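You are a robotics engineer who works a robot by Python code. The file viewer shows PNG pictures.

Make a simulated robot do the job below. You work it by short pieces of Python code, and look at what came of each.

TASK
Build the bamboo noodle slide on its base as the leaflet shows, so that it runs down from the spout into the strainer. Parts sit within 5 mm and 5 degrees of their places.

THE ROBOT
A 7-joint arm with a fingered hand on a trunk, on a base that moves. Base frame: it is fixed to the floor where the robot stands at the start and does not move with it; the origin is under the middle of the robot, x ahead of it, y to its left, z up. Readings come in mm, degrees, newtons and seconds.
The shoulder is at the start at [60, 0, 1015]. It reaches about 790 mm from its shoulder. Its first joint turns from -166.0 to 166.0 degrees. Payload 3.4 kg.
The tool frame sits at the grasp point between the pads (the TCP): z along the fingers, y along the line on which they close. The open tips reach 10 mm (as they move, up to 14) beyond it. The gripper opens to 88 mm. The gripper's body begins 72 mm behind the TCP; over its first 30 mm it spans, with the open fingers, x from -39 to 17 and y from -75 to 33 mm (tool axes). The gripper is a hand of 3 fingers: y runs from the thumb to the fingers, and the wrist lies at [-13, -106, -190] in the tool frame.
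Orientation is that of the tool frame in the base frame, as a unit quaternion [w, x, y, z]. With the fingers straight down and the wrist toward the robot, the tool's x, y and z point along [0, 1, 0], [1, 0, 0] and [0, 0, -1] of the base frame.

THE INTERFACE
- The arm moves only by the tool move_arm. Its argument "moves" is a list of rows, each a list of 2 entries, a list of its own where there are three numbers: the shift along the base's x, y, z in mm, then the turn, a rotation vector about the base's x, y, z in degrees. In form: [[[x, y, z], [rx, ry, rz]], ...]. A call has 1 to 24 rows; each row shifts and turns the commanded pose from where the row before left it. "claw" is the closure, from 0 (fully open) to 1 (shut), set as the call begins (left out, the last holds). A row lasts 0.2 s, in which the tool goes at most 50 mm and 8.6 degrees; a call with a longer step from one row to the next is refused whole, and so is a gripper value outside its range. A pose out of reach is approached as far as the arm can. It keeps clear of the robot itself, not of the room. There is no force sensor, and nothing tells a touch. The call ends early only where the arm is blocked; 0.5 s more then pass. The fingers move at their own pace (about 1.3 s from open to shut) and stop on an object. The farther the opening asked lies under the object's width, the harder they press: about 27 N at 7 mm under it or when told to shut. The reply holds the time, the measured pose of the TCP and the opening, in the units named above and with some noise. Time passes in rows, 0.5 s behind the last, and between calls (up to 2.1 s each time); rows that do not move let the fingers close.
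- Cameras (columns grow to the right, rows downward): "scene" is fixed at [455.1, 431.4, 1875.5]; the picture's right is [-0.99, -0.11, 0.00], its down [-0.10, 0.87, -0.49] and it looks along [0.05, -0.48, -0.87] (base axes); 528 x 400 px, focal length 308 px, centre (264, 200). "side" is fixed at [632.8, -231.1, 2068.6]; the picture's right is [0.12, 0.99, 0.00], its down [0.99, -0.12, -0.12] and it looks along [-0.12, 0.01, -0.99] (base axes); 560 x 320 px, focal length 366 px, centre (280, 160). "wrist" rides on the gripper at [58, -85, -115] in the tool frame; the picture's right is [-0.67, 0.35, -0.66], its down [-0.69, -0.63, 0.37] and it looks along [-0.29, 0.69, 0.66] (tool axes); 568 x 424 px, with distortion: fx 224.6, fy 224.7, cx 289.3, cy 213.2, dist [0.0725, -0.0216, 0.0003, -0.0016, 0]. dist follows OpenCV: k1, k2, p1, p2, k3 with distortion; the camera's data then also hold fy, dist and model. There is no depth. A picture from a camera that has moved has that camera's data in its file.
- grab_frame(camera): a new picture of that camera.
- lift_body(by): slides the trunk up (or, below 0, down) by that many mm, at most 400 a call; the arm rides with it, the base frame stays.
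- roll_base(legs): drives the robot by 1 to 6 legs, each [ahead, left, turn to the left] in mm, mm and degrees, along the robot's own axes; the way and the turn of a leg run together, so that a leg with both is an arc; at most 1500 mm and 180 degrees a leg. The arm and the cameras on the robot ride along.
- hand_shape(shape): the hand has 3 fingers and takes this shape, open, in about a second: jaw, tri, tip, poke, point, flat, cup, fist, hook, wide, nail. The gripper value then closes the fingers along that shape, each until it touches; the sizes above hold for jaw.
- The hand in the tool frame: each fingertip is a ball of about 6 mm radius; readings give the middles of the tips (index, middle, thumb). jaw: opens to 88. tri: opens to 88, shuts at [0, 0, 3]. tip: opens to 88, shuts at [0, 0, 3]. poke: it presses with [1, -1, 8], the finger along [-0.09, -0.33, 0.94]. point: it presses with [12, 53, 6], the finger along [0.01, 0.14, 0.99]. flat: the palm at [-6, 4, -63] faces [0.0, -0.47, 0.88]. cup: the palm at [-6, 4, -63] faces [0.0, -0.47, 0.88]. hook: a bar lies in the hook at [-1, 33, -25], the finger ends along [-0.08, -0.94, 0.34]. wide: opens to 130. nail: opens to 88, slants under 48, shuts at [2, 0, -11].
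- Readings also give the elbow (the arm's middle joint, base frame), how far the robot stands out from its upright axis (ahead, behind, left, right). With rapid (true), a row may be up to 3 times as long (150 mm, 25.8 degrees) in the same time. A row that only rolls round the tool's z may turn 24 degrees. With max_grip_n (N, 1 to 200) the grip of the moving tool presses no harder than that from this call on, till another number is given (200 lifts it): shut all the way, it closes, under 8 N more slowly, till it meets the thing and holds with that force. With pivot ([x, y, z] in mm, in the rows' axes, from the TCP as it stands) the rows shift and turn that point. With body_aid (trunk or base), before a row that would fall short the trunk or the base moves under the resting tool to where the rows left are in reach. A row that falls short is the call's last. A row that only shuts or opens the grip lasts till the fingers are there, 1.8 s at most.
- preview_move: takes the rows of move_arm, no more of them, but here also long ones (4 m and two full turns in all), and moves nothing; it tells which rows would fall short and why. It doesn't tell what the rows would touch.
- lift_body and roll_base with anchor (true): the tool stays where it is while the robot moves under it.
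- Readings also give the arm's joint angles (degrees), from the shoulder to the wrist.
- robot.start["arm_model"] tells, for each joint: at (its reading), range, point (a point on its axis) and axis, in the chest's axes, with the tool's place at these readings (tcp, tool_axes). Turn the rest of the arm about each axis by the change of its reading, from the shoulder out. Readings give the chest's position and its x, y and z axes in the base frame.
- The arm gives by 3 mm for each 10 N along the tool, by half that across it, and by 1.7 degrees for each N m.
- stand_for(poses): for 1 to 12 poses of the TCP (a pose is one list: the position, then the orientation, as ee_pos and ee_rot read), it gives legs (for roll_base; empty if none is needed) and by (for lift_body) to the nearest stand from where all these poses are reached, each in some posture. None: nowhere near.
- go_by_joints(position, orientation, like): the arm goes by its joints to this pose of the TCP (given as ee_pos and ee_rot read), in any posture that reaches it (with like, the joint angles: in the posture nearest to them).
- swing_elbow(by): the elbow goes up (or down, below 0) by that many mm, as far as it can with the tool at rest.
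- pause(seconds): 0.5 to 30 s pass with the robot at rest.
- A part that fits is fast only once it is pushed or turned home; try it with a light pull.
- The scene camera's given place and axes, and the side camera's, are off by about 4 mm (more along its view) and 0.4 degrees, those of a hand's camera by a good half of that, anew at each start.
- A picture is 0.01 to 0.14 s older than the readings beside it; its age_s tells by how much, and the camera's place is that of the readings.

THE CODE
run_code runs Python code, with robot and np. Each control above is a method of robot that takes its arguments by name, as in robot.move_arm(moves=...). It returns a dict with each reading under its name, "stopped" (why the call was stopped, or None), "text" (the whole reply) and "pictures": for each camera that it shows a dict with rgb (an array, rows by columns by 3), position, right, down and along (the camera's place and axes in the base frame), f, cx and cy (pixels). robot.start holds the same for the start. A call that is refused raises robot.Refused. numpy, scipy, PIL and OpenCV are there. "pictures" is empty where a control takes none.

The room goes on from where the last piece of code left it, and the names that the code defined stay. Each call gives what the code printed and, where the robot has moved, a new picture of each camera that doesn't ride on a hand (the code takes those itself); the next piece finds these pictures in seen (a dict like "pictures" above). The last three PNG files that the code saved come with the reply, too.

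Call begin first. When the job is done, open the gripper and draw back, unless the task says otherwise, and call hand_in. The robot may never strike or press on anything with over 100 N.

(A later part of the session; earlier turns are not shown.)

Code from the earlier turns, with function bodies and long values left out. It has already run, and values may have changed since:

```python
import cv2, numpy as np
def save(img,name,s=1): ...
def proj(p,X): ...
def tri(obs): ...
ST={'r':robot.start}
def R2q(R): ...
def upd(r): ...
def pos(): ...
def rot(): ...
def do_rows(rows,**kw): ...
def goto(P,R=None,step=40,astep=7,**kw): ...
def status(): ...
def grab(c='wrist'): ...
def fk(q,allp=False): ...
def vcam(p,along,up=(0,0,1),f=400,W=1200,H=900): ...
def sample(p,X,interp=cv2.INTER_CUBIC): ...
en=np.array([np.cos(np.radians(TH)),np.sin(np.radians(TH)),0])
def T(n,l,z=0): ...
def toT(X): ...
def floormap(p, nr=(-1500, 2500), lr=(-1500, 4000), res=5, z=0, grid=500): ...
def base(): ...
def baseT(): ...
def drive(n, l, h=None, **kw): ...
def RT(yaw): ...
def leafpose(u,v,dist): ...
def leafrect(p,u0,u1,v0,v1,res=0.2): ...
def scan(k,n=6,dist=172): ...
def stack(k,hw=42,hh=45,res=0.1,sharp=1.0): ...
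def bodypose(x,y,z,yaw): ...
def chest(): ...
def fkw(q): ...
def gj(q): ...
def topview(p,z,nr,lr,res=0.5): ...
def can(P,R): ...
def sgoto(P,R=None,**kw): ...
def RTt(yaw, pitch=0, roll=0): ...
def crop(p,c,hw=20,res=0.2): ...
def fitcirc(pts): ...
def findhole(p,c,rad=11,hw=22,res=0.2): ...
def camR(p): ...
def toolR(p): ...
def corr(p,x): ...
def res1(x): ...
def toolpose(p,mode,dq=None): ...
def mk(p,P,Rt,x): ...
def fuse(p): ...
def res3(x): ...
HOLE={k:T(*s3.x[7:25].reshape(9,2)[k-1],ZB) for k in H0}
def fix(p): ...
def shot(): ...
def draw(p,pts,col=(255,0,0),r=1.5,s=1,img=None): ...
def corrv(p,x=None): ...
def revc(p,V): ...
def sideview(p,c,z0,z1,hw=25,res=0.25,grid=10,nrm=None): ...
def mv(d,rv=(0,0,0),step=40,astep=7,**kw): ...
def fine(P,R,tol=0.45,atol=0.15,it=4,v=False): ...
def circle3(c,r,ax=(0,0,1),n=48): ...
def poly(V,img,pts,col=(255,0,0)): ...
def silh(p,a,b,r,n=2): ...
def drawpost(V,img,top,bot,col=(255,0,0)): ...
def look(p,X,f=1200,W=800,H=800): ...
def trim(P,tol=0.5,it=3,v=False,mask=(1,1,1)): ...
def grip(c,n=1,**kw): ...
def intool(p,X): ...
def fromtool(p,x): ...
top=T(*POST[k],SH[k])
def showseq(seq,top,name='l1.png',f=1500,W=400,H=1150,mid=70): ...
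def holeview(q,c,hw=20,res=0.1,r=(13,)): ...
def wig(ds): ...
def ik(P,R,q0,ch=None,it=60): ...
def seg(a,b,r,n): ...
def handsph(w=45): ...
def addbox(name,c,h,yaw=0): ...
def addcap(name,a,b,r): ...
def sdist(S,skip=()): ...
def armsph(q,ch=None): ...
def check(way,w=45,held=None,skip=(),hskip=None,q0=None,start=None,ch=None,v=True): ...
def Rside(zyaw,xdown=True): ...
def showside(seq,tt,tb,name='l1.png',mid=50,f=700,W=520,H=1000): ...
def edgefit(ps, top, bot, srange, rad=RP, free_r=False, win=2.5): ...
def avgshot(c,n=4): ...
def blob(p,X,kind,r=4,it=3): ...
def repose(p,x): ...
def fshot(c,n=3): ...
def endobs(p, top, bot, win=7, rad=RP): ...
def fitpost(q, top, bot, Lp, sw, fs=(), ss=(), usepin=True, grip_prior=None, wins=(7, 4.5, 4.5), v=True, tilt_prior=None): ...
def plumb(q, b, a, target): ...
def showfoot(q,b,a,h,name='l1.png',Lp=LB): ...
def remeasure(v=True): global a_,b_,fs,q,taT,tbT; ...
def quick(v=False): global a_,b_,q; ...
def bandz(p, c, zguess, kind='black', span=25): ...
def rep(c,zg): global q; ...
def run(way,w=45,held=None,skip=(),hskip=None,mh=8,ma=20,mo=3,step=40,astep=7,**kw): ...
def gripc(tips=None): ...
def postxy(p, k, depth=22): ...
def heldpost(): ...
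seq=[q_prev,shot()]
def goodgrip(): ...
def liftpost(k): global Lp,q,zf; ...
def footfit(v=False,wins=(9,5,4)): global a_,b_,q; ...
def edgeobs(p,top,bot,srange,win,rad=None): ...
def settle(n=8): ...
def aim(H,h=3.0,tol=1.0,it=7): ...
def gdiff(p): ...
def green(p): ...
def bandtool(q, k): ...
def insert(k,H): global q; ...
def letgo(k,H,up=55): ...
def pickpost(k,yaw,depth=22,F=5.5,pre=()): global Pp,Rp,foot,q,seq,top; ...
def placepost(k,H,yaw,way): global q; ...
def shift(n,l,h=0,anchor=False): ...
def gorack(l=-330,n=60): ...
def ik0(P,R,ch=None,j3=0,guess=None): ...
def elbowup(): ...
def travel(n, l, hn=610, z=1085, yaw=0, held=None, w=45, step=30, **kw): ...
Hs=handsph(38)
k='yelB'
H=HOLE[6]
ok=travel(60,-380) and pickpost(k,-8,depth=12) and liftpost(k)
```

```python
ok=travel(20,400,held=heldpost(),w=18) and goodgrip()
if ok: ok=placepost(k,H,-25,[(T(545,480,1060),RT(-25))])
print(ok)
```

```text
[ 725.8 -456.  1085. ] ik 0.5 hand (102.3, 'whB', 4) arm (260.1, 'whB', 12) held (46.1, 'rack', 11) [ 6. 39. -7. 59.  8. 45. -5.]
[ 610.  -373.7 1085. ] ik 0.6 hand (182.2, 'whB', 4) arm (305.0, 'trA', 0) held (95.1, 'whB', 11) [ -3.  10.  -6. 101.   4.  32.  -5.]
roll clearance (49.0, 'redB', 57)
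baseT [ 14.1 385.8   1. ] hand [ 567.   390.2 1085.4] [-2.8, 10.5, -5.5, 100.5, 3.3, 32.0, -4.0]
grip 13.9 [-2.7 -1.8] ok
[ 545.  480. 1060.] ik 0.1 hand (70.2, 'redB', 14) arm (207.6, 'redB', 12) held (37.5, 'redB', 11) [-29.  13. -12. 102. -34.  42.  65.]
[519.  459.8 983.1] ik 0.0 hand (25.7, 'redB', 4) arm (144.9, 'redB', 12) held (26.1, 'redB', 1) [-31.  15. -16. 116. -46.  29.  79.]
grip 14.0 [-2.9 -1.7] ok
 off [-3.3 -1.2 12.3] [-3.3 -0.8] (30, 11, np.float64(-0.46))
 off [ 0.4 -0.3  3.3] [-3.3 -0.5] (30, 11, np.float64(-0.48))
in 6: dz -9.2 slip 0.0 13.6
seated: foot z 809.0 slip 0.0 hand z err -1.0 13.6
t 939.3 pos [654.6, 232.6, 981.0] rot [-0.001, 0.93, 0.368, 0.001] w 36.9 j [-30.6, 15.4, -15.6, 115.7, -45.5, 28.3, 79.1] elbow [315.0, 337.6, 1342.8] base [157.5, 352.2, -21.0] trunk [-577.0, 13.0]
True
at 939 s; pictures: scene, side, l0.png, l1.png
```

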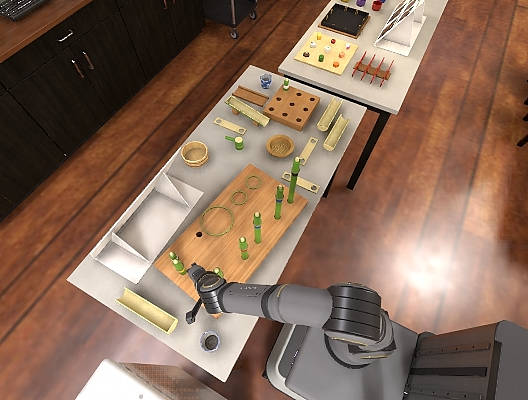

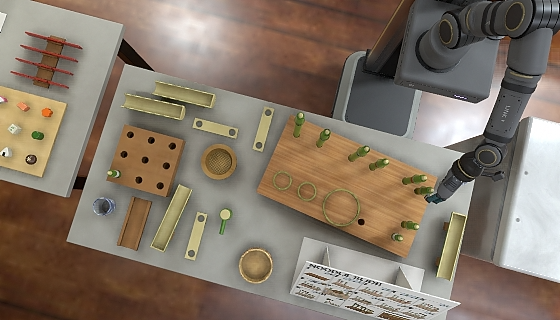

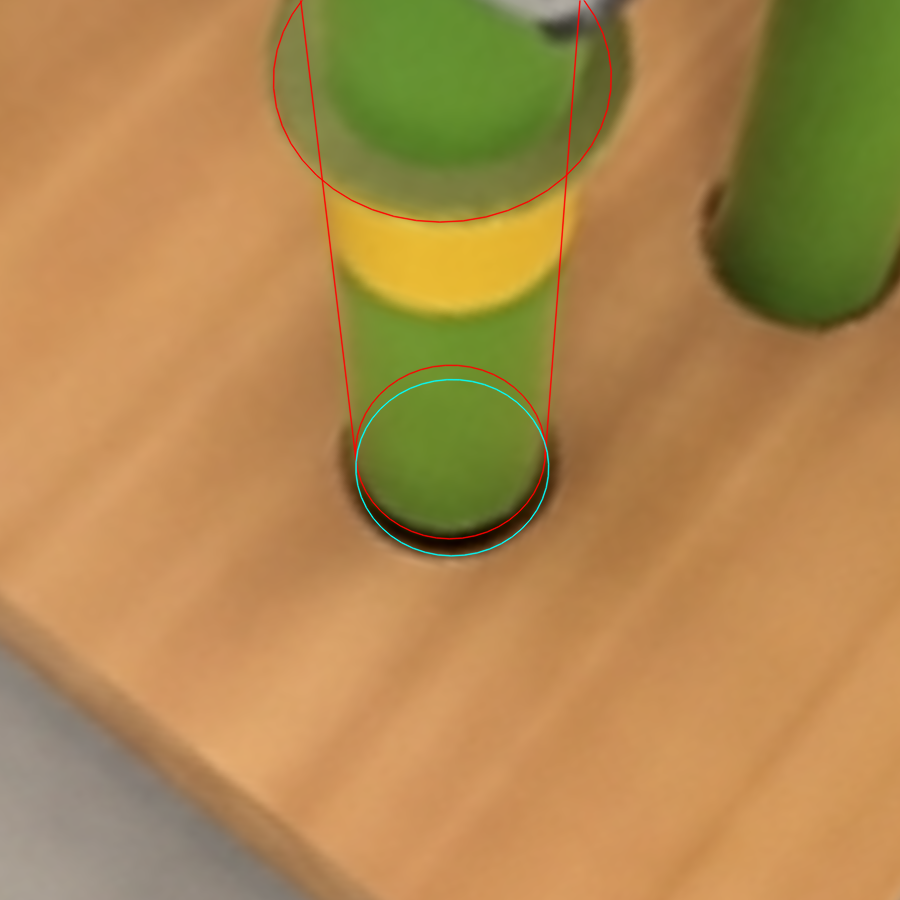

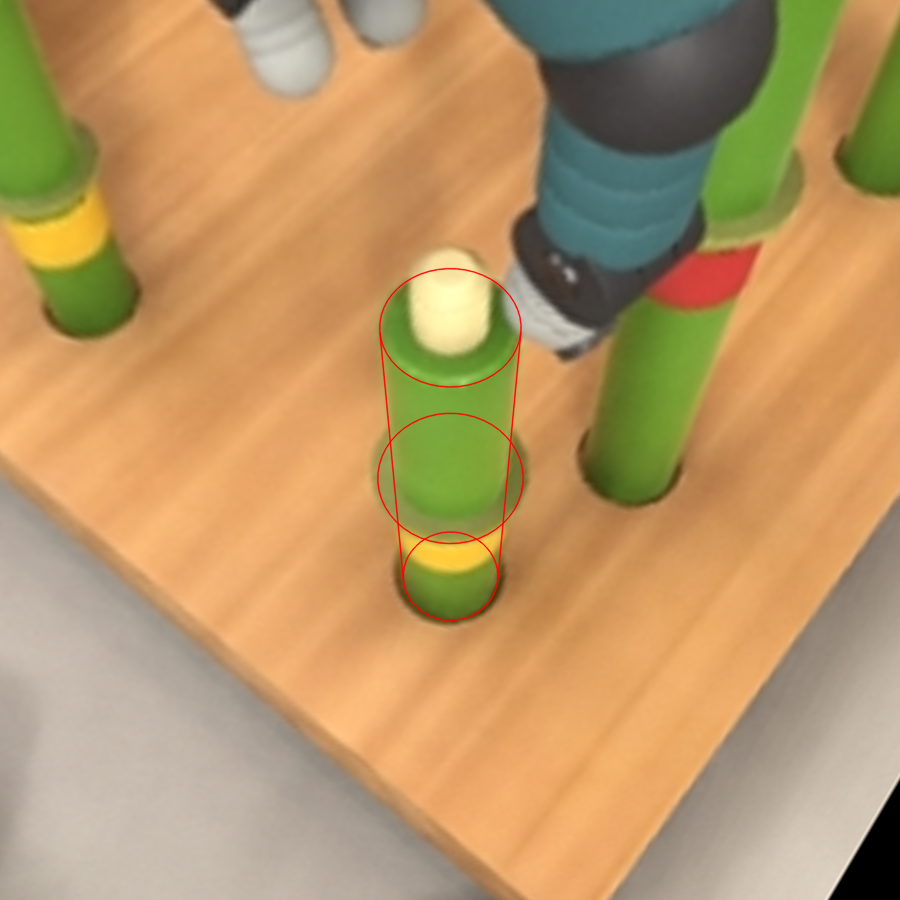

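```python
k='whB';H=HOLE[9]
ok=travel(60,-390,hn=590,z=1100) and pickpost(k,-10,depth=17) and liftpost(k)
if ok:
    seq.append(shot());showseq(seq,top,mid=20,f=1300,W=450,H=800,name='l2.png')
    ok=travel(55,350,held=heldpost(),w=18) and goodgrip()
if ok: ok=placepost(k,H,-12,[(T(660,305,1050),RT(-12))])
print(ok)
```

```text
[ 519.8  460.9 1100. ] ik 0.6 hand (33.1, 'redB', 4) arm (157.5, 'redB', 12) held  [-28.   4. -12. 106. -32.  46.  60.]
[ 590.   385.6 1100. ] ik 0.0 hand (87.0, 'redB', 14) arm (222.0, 'blueB', 12) held  [ -6.  15. -11.  92.   7.  36.  -6.]
roll clearance (93.3, 'blueB', 18)
baseT [  63.5 -398.1    0.7] hand [ 635.9 -398.8 1099.9] [-4.1, 15.0, -8.8, 92.0, 6.8, 36.2, -6.7]
[ 725.8 -529.5  929. ] ik 0.5 hand (23.7, 'whB', 14) arm (185.3, 'whB', 12) held  [ 12.  51.  -6.  69.  17.  24. -16.]
[ 725.8 -529.5  870. ] ik 0.5 hand (23.0, 'rack', 0) arm (133.6, 'whB', 12) held  [ 13.  58.  -4.  68.  17.  18. -17.]
seen at [-0.5 -1.5  0. ] 32
w 14.7 centre [-3.7 -0.8] [-0.3 -0.4 -0.1]
w 16.9 centre [0.5 1.7] [-0.2  0.1 -0.5]
grip 16.4 [-0.6  1.7] ok
grip 16.4 [-0.6  1.7] ok
[ 723.7 -532.3 1085. ] ik 0.4 hand (92.4, 'cupR', 0) arm (244.1, 'rack', 12) held (45.1, 'rack', 11) [ 11.  41.  -9.  56.  13.  47. -11.]
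[ 610. -398. 1085.] ik 0.6 hand (228.2, 'cupR', 4) arm (304.0, 'trA', 0) held (186.5, 'cupR', 11) [ -4.  10.  -7. 102.   5.  32.  -6.]
roll clearance (91.2, 'black', 30)
baseT [ 52.4 343.8   0.4] hand [ 601.5  338.4 1082.7] [-2.8, 10.6, -6.7, 100.8, 5.0, 31.7, -5.7]
grip 13.9 [0.2 1.9] ok
[ 660.  305. 1050.] ik 0.6 hand (119.5, 'leaflet', 8) arm (166.2, 'blueB', 12) held (114.1, 'yelA', 11) [ -5.  25. -12.  87.   0.  31.   8.]
[666.1 300.9 926.3] ik 0.3 hand (76.5, 'redA', 27) arm (81.2, 'redA', 12) held (29.0, 'board', 11) [ -3.  38. -10.  92.   2.  14.   8.]
grip 14.4 [1.1 0.7] ok
 off [-0.6  2.8 12.5] [ 1.4 -0.1] (25, 11, np.float64(-0.46))
 off [ 0.7 -0.7  4.8] [ 1.4 -0.2] (24, 11, np.float64(-0.48))
 off [ 0.8 -0.8  2. ] [ 1.6 -0.4] (25, 11, np.float64(-0.49))
 off [-0.4  0.4  3.1] [ 1.6 -0.5] (25, 11, np.float64(-0.51))
in 6: dz -8.3 slip 0.25 15.3
seated: foot z 810.7 slip 1.0 hand z err -0.3 16.1
t 998.7 pos [729.8, 29.4, 924.5] rot [0.0, 0.882, 0.471, 0.001] w 37.8 j [-2.1, 38.3, -9.4, 92.1, 2.5, 13.2, 6.9] elbow [409.5, 211.4, 1286.5] base [177.3, 298.9, -21.6] trunk [-577.0, 13.0]
True
at 999 s; pictures: scene, side, l2.png, l0.png, l1.png
```

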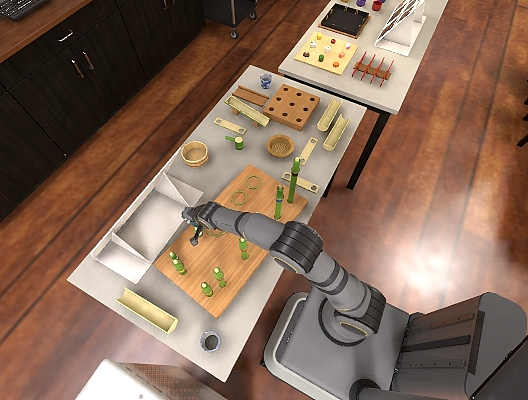

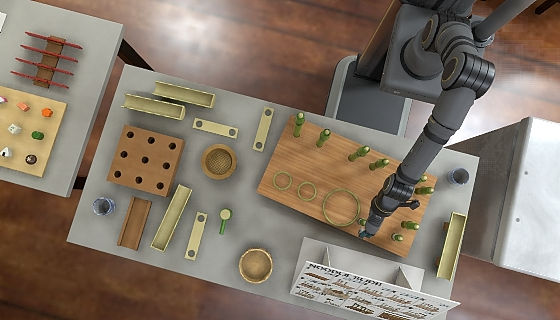

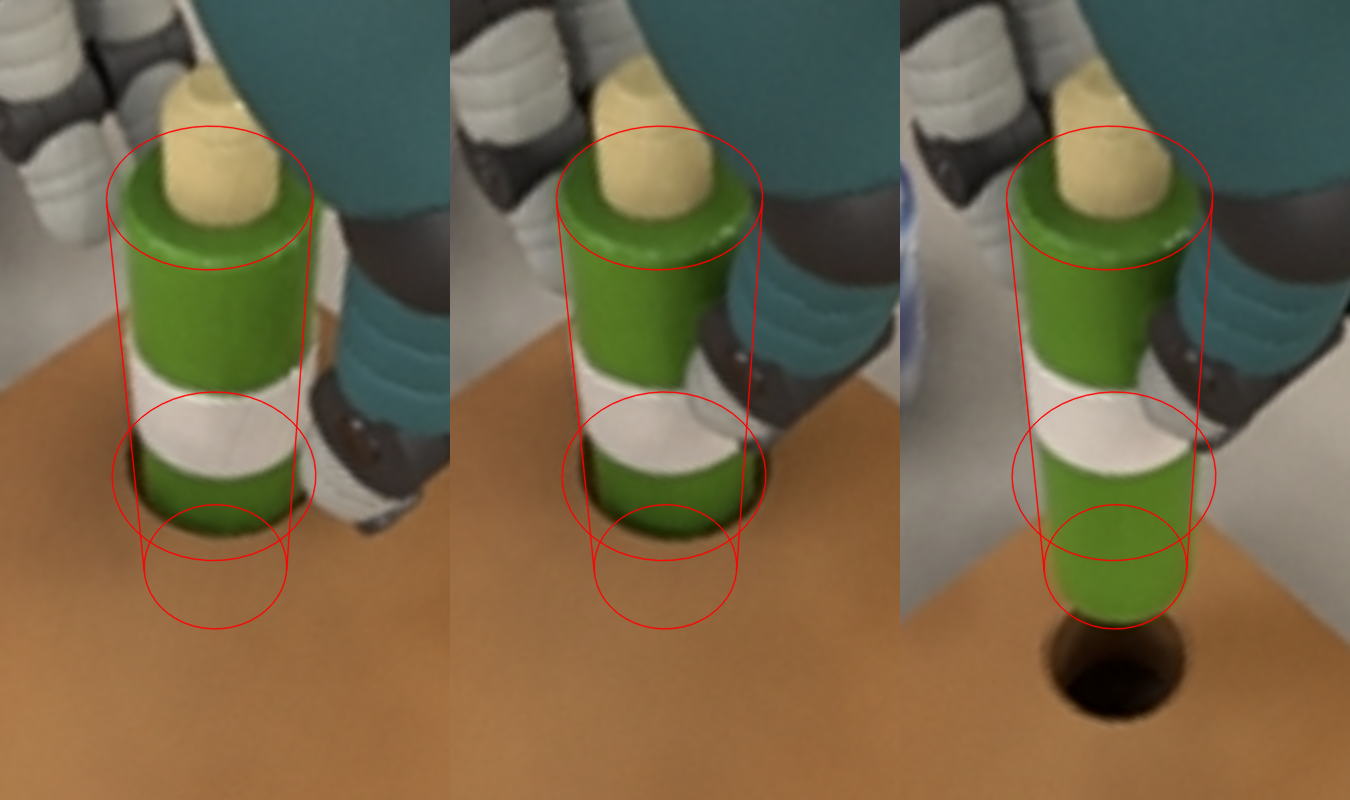

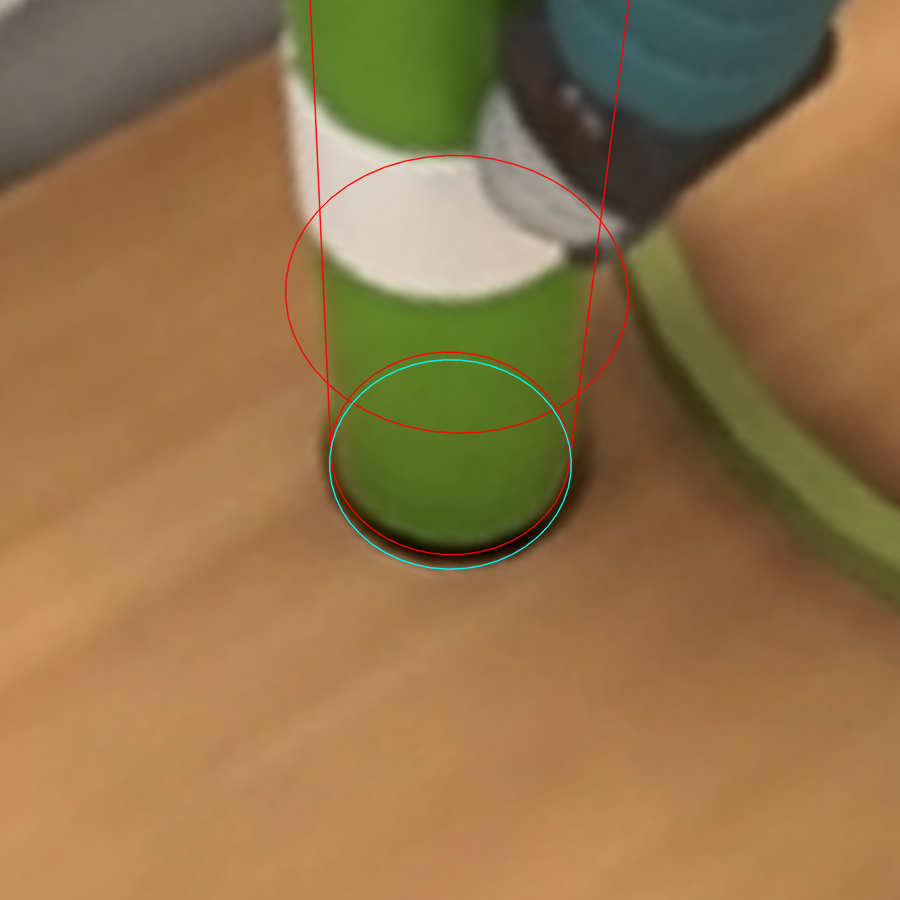

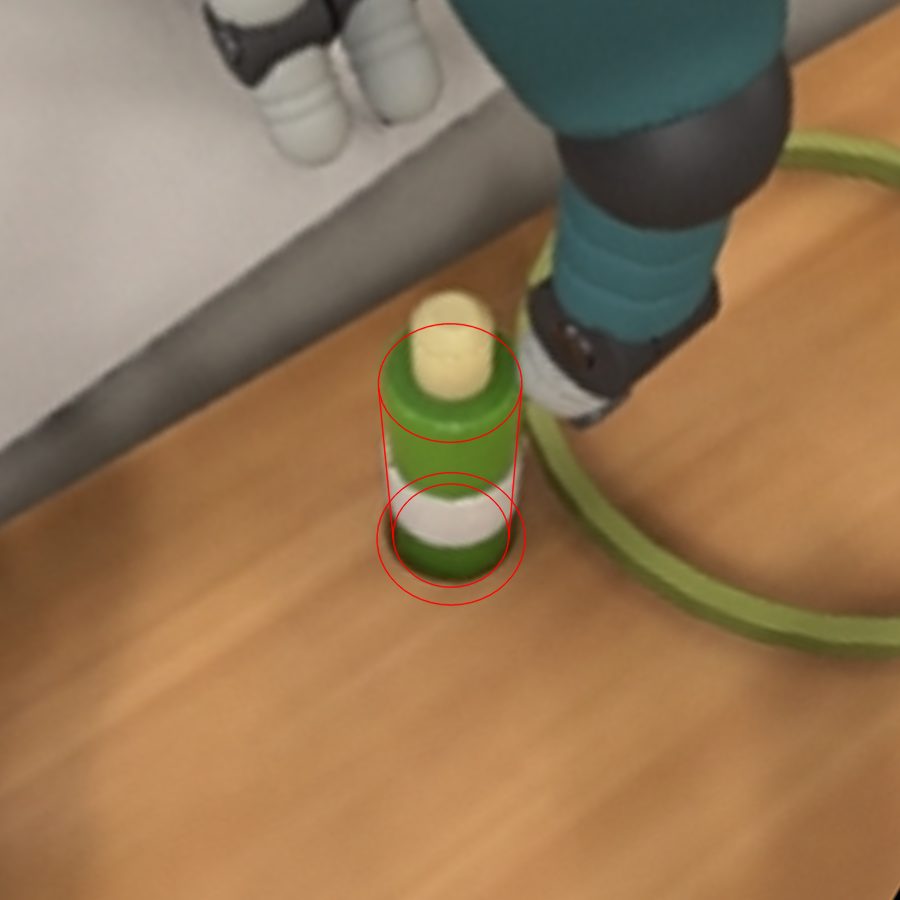

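```python
PH={'black':1,'blueA':2,'blueB':3,'redA':4,'redB':5,'yelB':6,'yelA':7,'whA':8,'whB':9}
ok=travel(-60,400,hn=610,z=1120)
VV=[]
for way in ([(T(440,560,1080),RT(-20)),(T(480,580,930),RT(-40))],[(T(380,500,960),RT(-50))],[(T(370,420,950),RT(20))],[(T(350,330,950),RT(-20))]):
    if run(way): upd(robot.pause(seconds=.5));VV.append(shot())
for i,p in enumerate(VV[:3]): save(vcam(p,p['Rt'].apply([.2,.6,.75]),f=520,W=1100,H=900)['rgb'],f'l{i}.png')
status()
```

```text
[ 665.6  300.6 1120. ] ik 0.4 hand (32.0, 'whB', 0) arm (87.5, 'blueB', 12) held  [ -3.  23. -11.  77.   1.  43.   6.]
[ 610.   343.6 1120. ] ik 0.5 hand (135.0, 'leaflet', 0) arm (221.9, 'blueB', 12) held  [-4. 10. -7. 94.  4. 39. -5.]
roll clearance (104.3, 'redB', 14)
baseT [-64.3 400.5   0.6] hand [ 491.9  399.4 1119.5] [-3.0, 10.3, -6.5, 94.0, 3.9, 38.8, -4.6]
[ 440.  560. 1080.] ik 0.6 hand (90.3, 'redB', 4) arm (263.6, 'redB', 12) held  [-31.  11.  -3. 101. -36.  48.  68.]
[480. 580. 930.] ik 0.4 hand (66.2, 'yelB', 11) arm (213.7, 'redB', 12) held  [-36.  39.  -8.  89. -42.  48.  99.]
[380. 500. 960.] ik 0.4 hand (58.8, 'yelB', 11) arm (213.0, 'redB', 12) held  [-42.  16. -14. 119. -46.  48. 112.]
[370. 420. 950.] ik 0.6 hand (62.0, 'redB', 11) arm (196.0, 'redA', 12) held  [ 81.  20.  78. 136. -23.   6.  -7.]
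[350. 330. 950.] ik 0.6 hand (63.8, 'redB', 11) arm (198.6, 'blueB', 12) held  [ 70.   0.  59. 142. -79.   6.  86.]
t 1016.4 pos [446.6, 178.6, 949.2] rot [0.0, 0.913, 0.407, 0.0] w 37.8 j [100.6, -5.8, 88.8, 142.4, -22.8, 1.4, 33.2] elbow [191.1, 376.9, 1363.4] base [90.5, 395.3, -21.4] trunk [-577.0, 13.0]
at 1016 s; pictures: scene, side, l0.png, l1.png, l2.png
```

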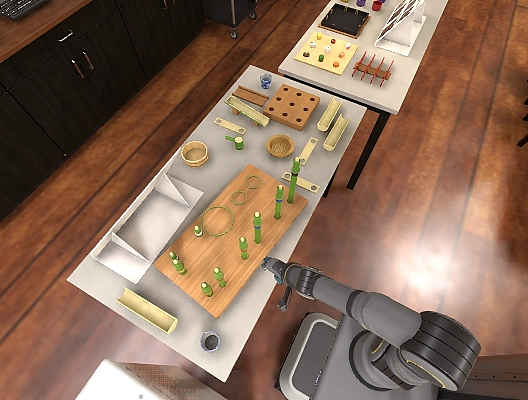

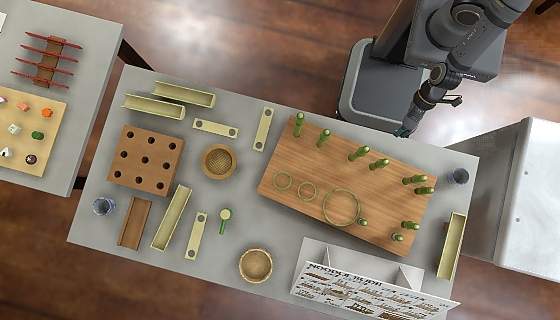

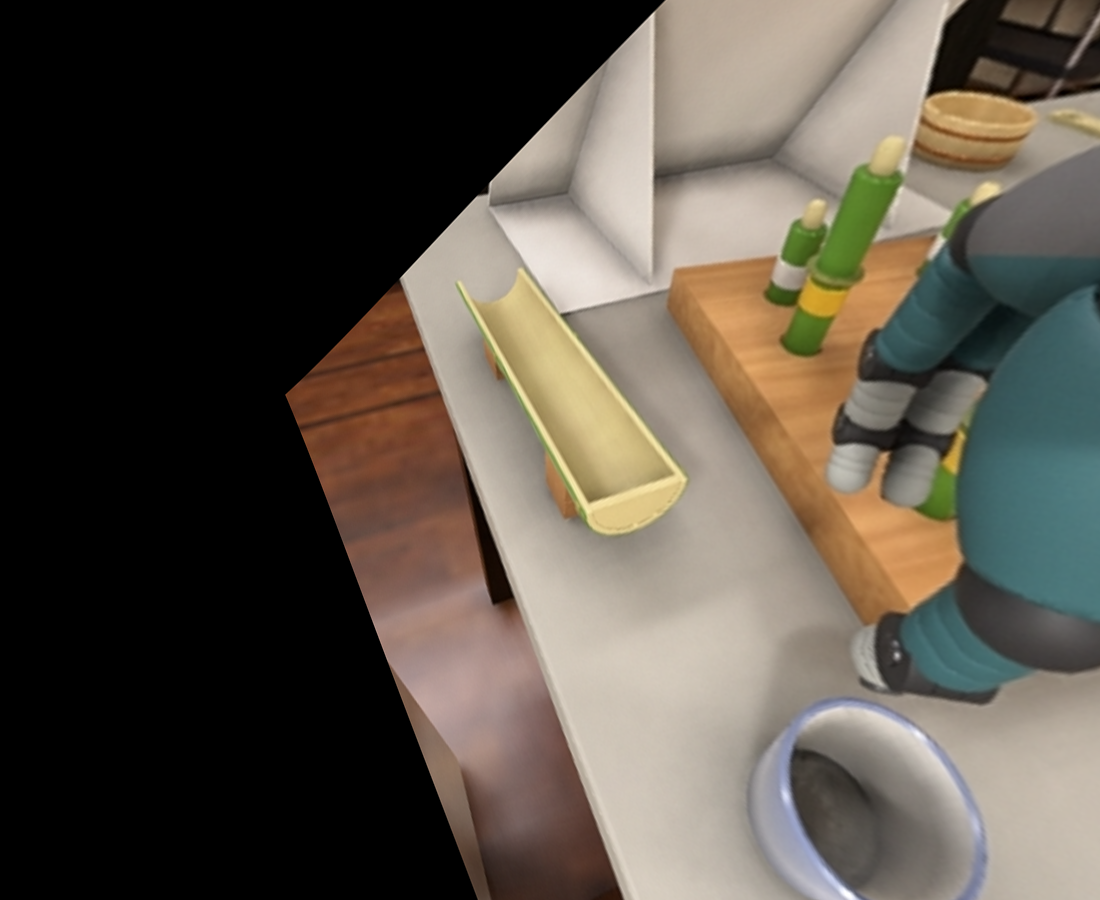

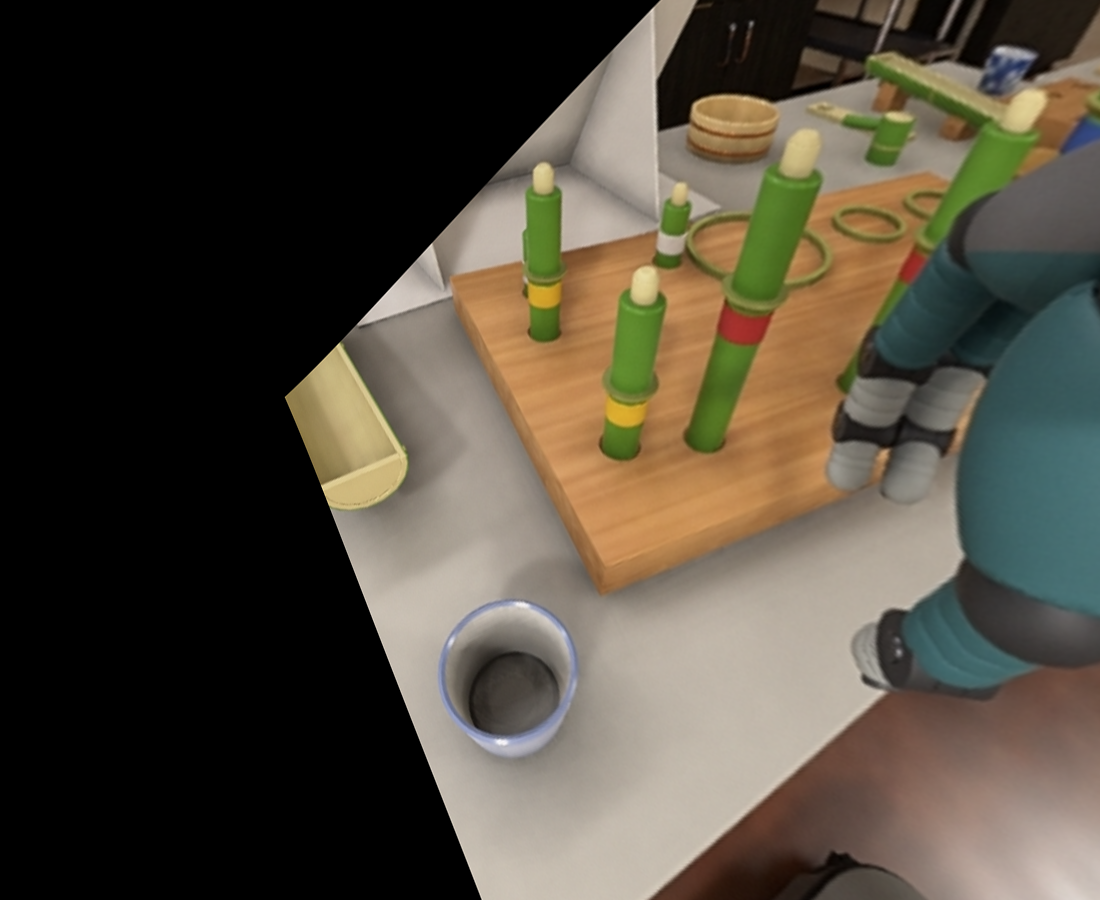

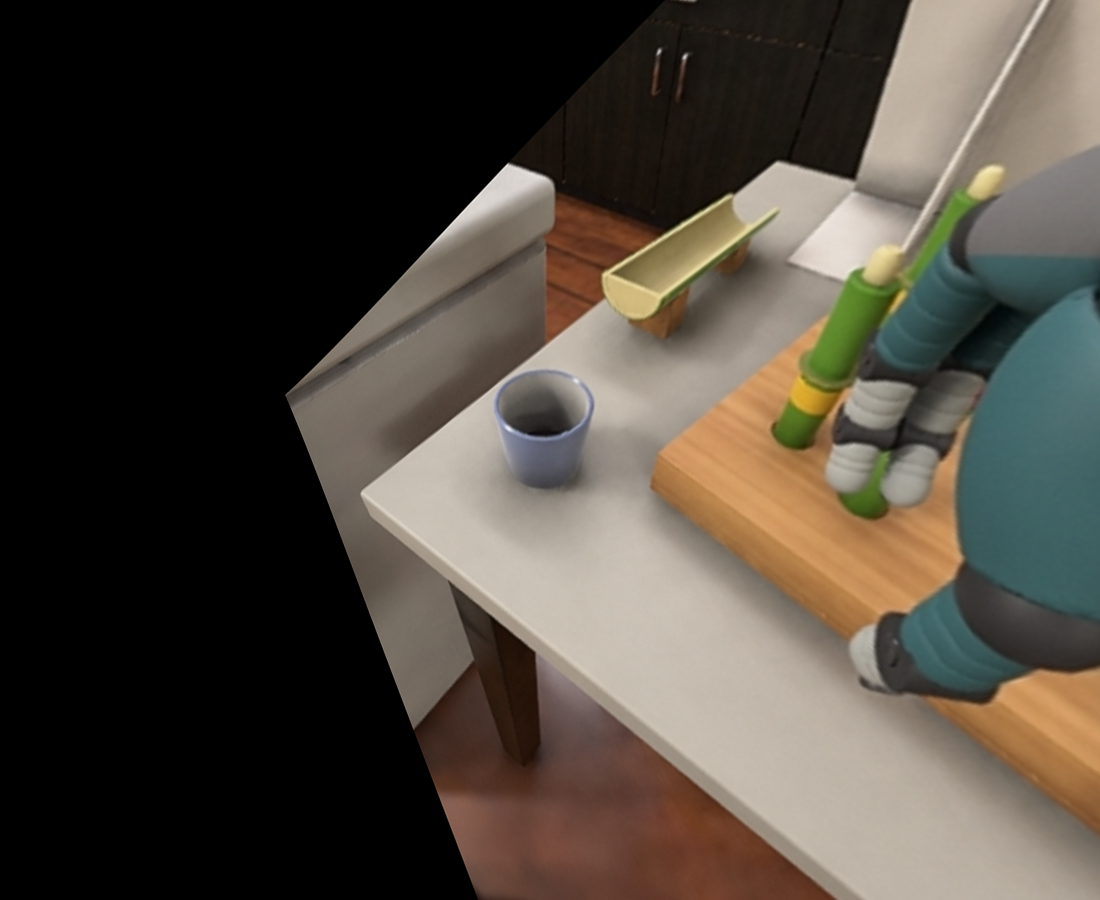

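```python
ims=[]
for i,k in [(1,'yelB'),(1,'yelA'),(0,'yelA'),(0,'whA'),(1,'whB'),(1,'redB'),(1,'redA'),(3,'redB')]:
    im=sideview(VV[i],HOLE[PH[k]],825,1020,res=.25);cv2.putText(im,k,(60,20),0,.7,(255,255,255),2);ims.append(im)
save(np.hstack(ims),'l0.png')
```

```text
at 1016 s; pictures: l0.png
```

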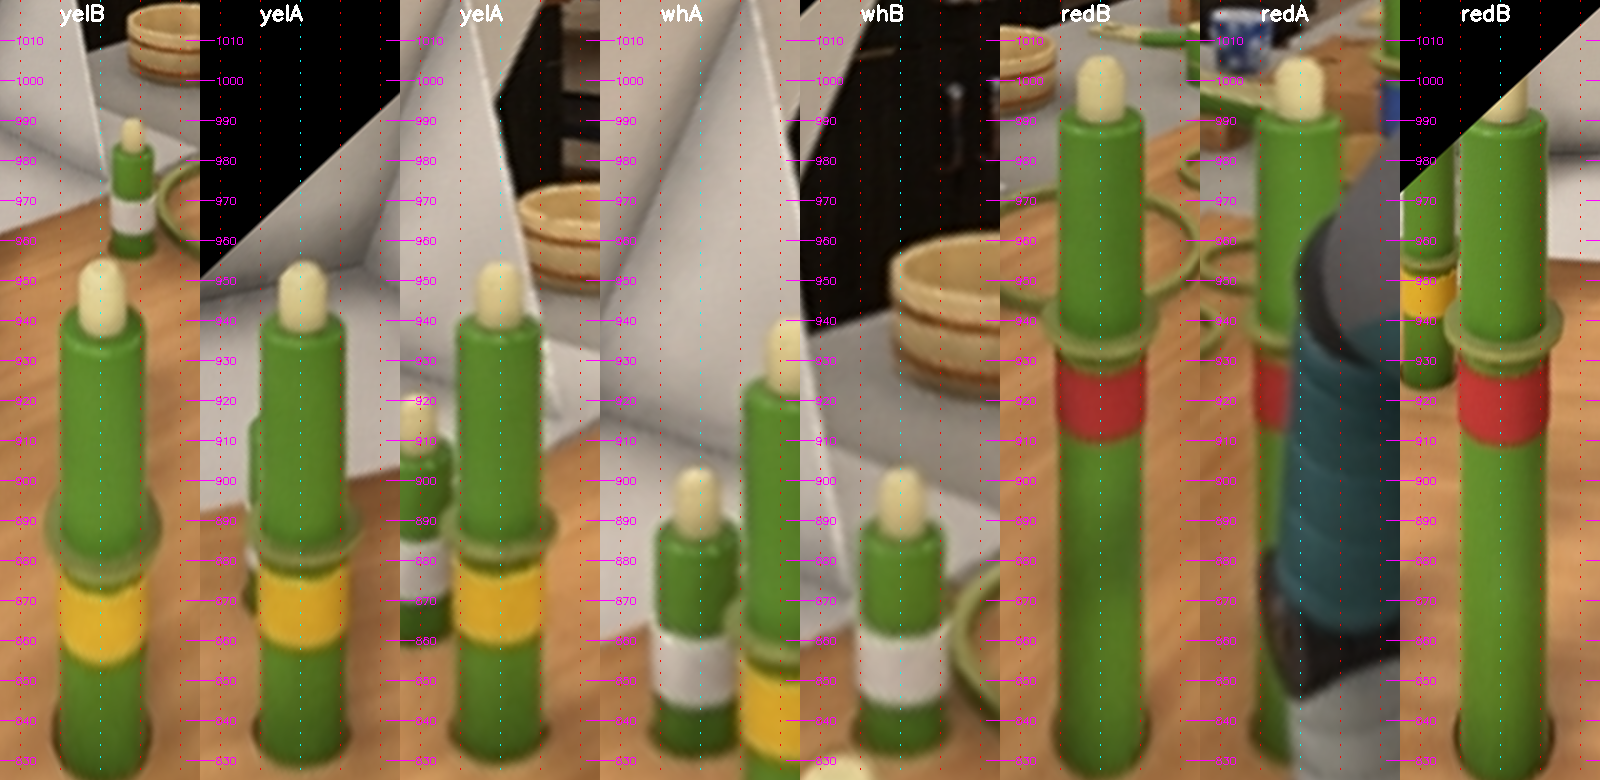

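```python
def reset_posture():
    qq,e=ik0(pos(),rot())
    if e<1:
        try: upd(robot.go_by_joints(position=pos().tolist(),orientation=R2q(rot()),like=qq.tolist()))
        except Exception as ex: print(ex)
    print('posture',ST['r']['joint angles'])
run([(T(345,340,1100),RT(-10))]);shift(-200,340)
run([(T(330,340,1150),RT(0))]);reset_posture()
shift(-200,-170)
run([(T(380,-170,1150),RT(0))]);shift(-40,-170)
PV=[]
for way in ([(T(500,-200,980),RT(0))],[(T(470,-130,900),RT(-10))],[(T(480,-260,920),RT(-45))],[(T(400,-240,890),RT(30))]):
    if run(way): upd(robot.pause(seconds=.5));PV.append(shot())
save(np.vstack([np.hstack([topview(p,805,(330,680),(-340,-20),.45) for p in PV[i:i+2]]) for i in (0,2)]),'l0.png')
status()
```

```text
[ 345.  340. 1100.] ik 0.6 hand (74.5, 'redA', 8) arm (218.0, 'blueB', 12) held  [ 28. -21.  12. 130.  13.  34. -13.]
baseT [-199.2  339.5    0.6] hand [ 206.1  276.6 1101. ] [29.8, -20.6, 13.4, 129.3, 13.7, 34.5, -14.0]
[ 330.  340. 1150.] ik 0.5 hand (163.3, 'blueB', 4) arm (329.5, 'blueB', 12) held  [27.  4. 26. 96. -2. 43. -1.]
posture [2.3, 4.3, -0.3, 96.1, 2.0, 42.7, -3.0]
baseT [-200.8 -172.2    0.7] hand [ 327.1 -170.6 1148.8] [2.3, 4.2, -0.3, 96.2, 1.9, 42.7, -2.9]
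[ 380. -170. 1150.] ik 0.6 hand (167.7, 'black', 0) arm (283.3, 'black', 12) held  [ 2. 16. -0. 81.  1. 46. -2.]
baseT [ -38.5 -171.2    0.7] hand [ 543.6 -167.4 1149.2] [1.9, 16.1, -0.2, 81.0, 1.5, 46.0, -2.2]
[ 500. -200.  980.] ik 0.6 hand (117.8, 'black', 30) arm (177.0, 'black', 12) held  [ 11.  18.   4. 112.  11.  14. -16.]
[ 470. -130.  900.] ik 0.1 hand (47.4, 'black', 30) arm (93.1, 'black', 12) held  [-34.  28. -30. 121.   9.  -0.  14.]
[ 480. -260.  920.] ik 0.6 hand (55.2, 'black', 30) arm (100.3, 'black', 12) held  [-42.  40. -54. 113.  18.  15.  32.]
[ 400. -240.  890.] ik 0.1 hand (45.6, 'trA', 14) arm (151.6, 'black', 11) held  [ 85.  48.  66. 126. -42.  14. -26.]
t 1037.6 pos [280.7, -371.1, 890.5] rot [-0.001, 0.658, 0.753, -0.002] w 38.0 j [83.3, 46.7, 64.4, 125.9, -39.8, 13.3, -26.7] elbow [-66.4, -369.1, 1272.1] base [-99.9, -144.2, -21.3] trunk [-577.0, 13.0]
at 1038 s; pictures: scene, side, l0.png
```

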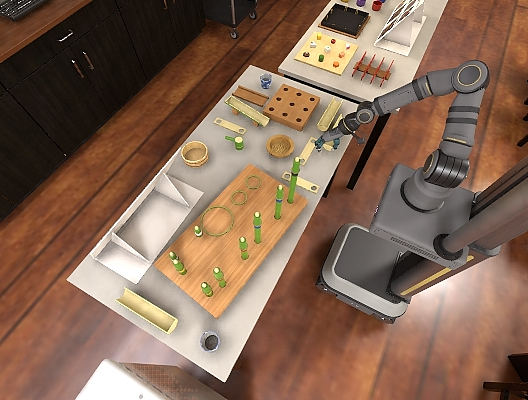

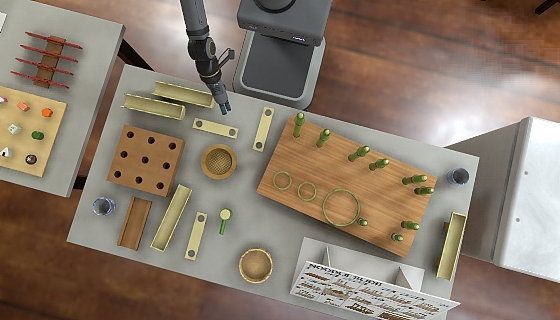

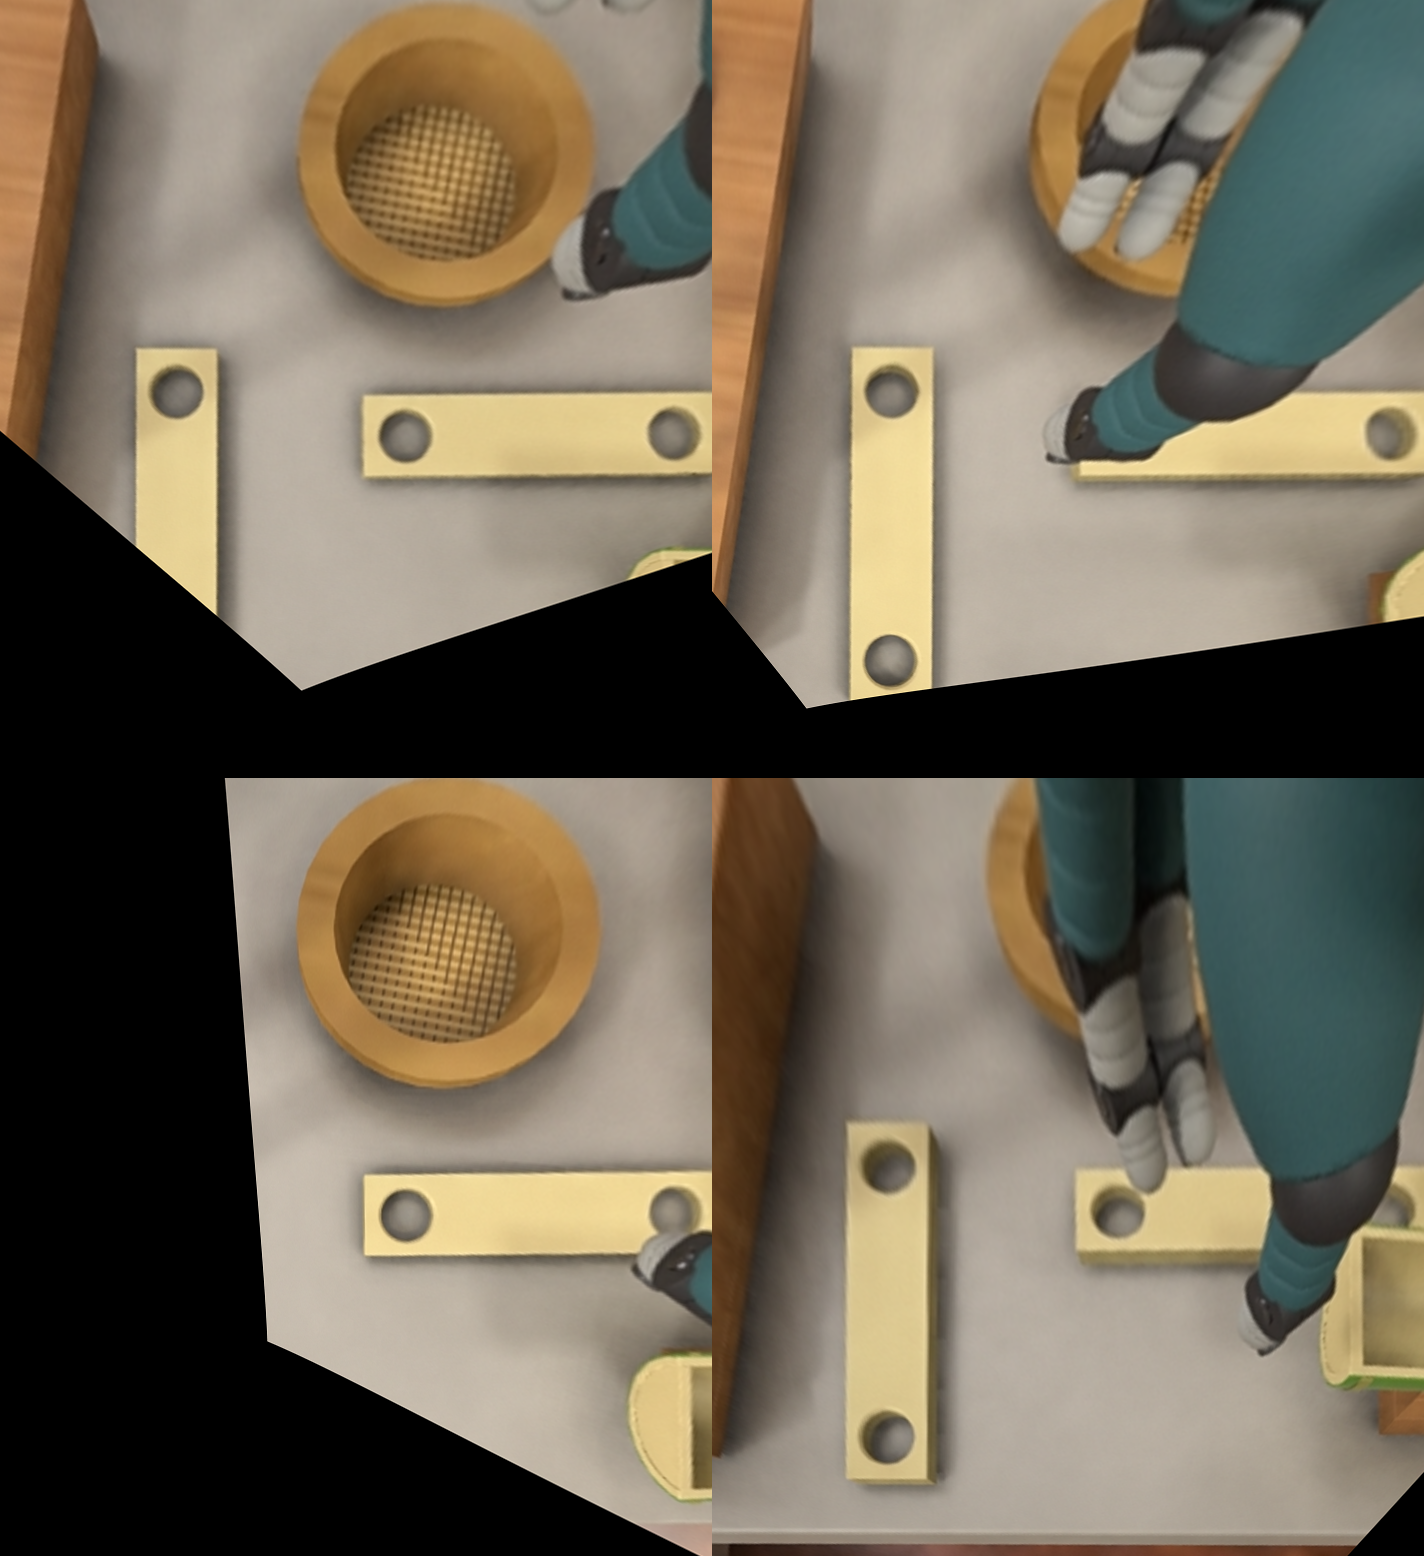

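```python
def tv(p,x,y,z=805,n1=680,l1=-20,res=.45):
    return (p,*proj(p,T(n1-y*res,l1-x*res,z)))
for k_,v in {'b1 far left top':[tv(PV[0],136,349),tv(PV[1],852-712,348),tv(PV[3],847-712,1122-778)],'b1 far right top':[tv(PV[0],217,349),tv(PV[1],933-712,348),tv(PV[3],929-712,1122-778)],
 'b1 hole far':[tv(PV[0],176,391),tv(PV[1],892-712,391),tv(PV[3],888-712,1166-778)],'b1 hole near':[tv(PV[1],890-712,660),tv(PV[3],887-712,1436-778)],
 'b2 hole left':[tv(PV[0],405,435),tv(PV[2],406,1215-778),tv(PV[3],1118-712,1210-778)],'b2 hole right':[tv(PV[0],674,432),tv(PV[1],1390-712,433),tv(PV[2],675,1212-778)],
 'b2 near left top':[tv(PV[0],364,477),tv(PV[2],365,1256-778),tv(PV[3],1077-712,1250-778)]}.items():
    X,e=tri(v);print(k_,toT(X),e)
X=tri([tv(PV[0],364,477),tv(PV[2],365,1256-778),tv(PV[3],1077-712,1250-778)])[0]
save(sideview(PV[3],X,785,825,hw=30,res=.07,grid=5,nrm=en),'l0.png')
run([(T(440,-200,1000),RT(0))])
upd(robot.hand_shape(shape='nail'));ims=[]
for c in (0.3,0.45,0.55,0.62):
    grip(c,max_grip_n=5);upd(robot.pause(seconds=1));p=shot();print(c,p['w'],p['tips'].tolist());ims.append(look(p,p['P'],f=900,W=400,H=600)['rgb'])
save(np.hstack(ims),'l1.png')
```

```text
b1 far left top [521.9 -82.5 807.7] [0.6 0.3 0.4]
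b1 far right top [ 522.1 -118.6  807.4] [0.7 0.3 0.6]
b1 hole far [ 503.2 -100.2  807.1] [0.7 0.4 0.3]
b1 hole near [383.1 -99.8 806.6] [0.1 0.1]
b2 hole left [ 483.6 -202.4  806.8] [0.6 0.5 0.6]
b2 hole right [ 484.5 -321.8  807.5] [0.5 0.4 0.1]
b2 near left top [ 465.1 -184.1  807.4] [0.6 0.3 0.8]
[ 440. -200. 1000.] ik 0.1 hand (59.1, 'trA', 14) arm (193.3, 'trA', 12) held  [ 73.  10.  68. 125. -19.  15.   9.]
0.3 61.2 [[0.0, 36.0, -3.4], [-6.4, -2.6, -38.3], [0.2, -36.8, -3.9]]
0.45 48.9 [[-0.5, 30.0, -9.9], [-7.6, -3.3, -40.0], [1.6, -30.8, -10.9]]
0.55 41.1 [[0.8, 26.4, -10.9], [-6.6, -3.7, -38.8], [0.2, -26.7, -11.1]]
0.62 33.3 [[0.5, 22.5, -9.9], [-6.8, -3.4, -40.2], [1.1, -22.9, -12.1]]
at 1049 s; pictures: scene, side, l0.png, l1.png
```

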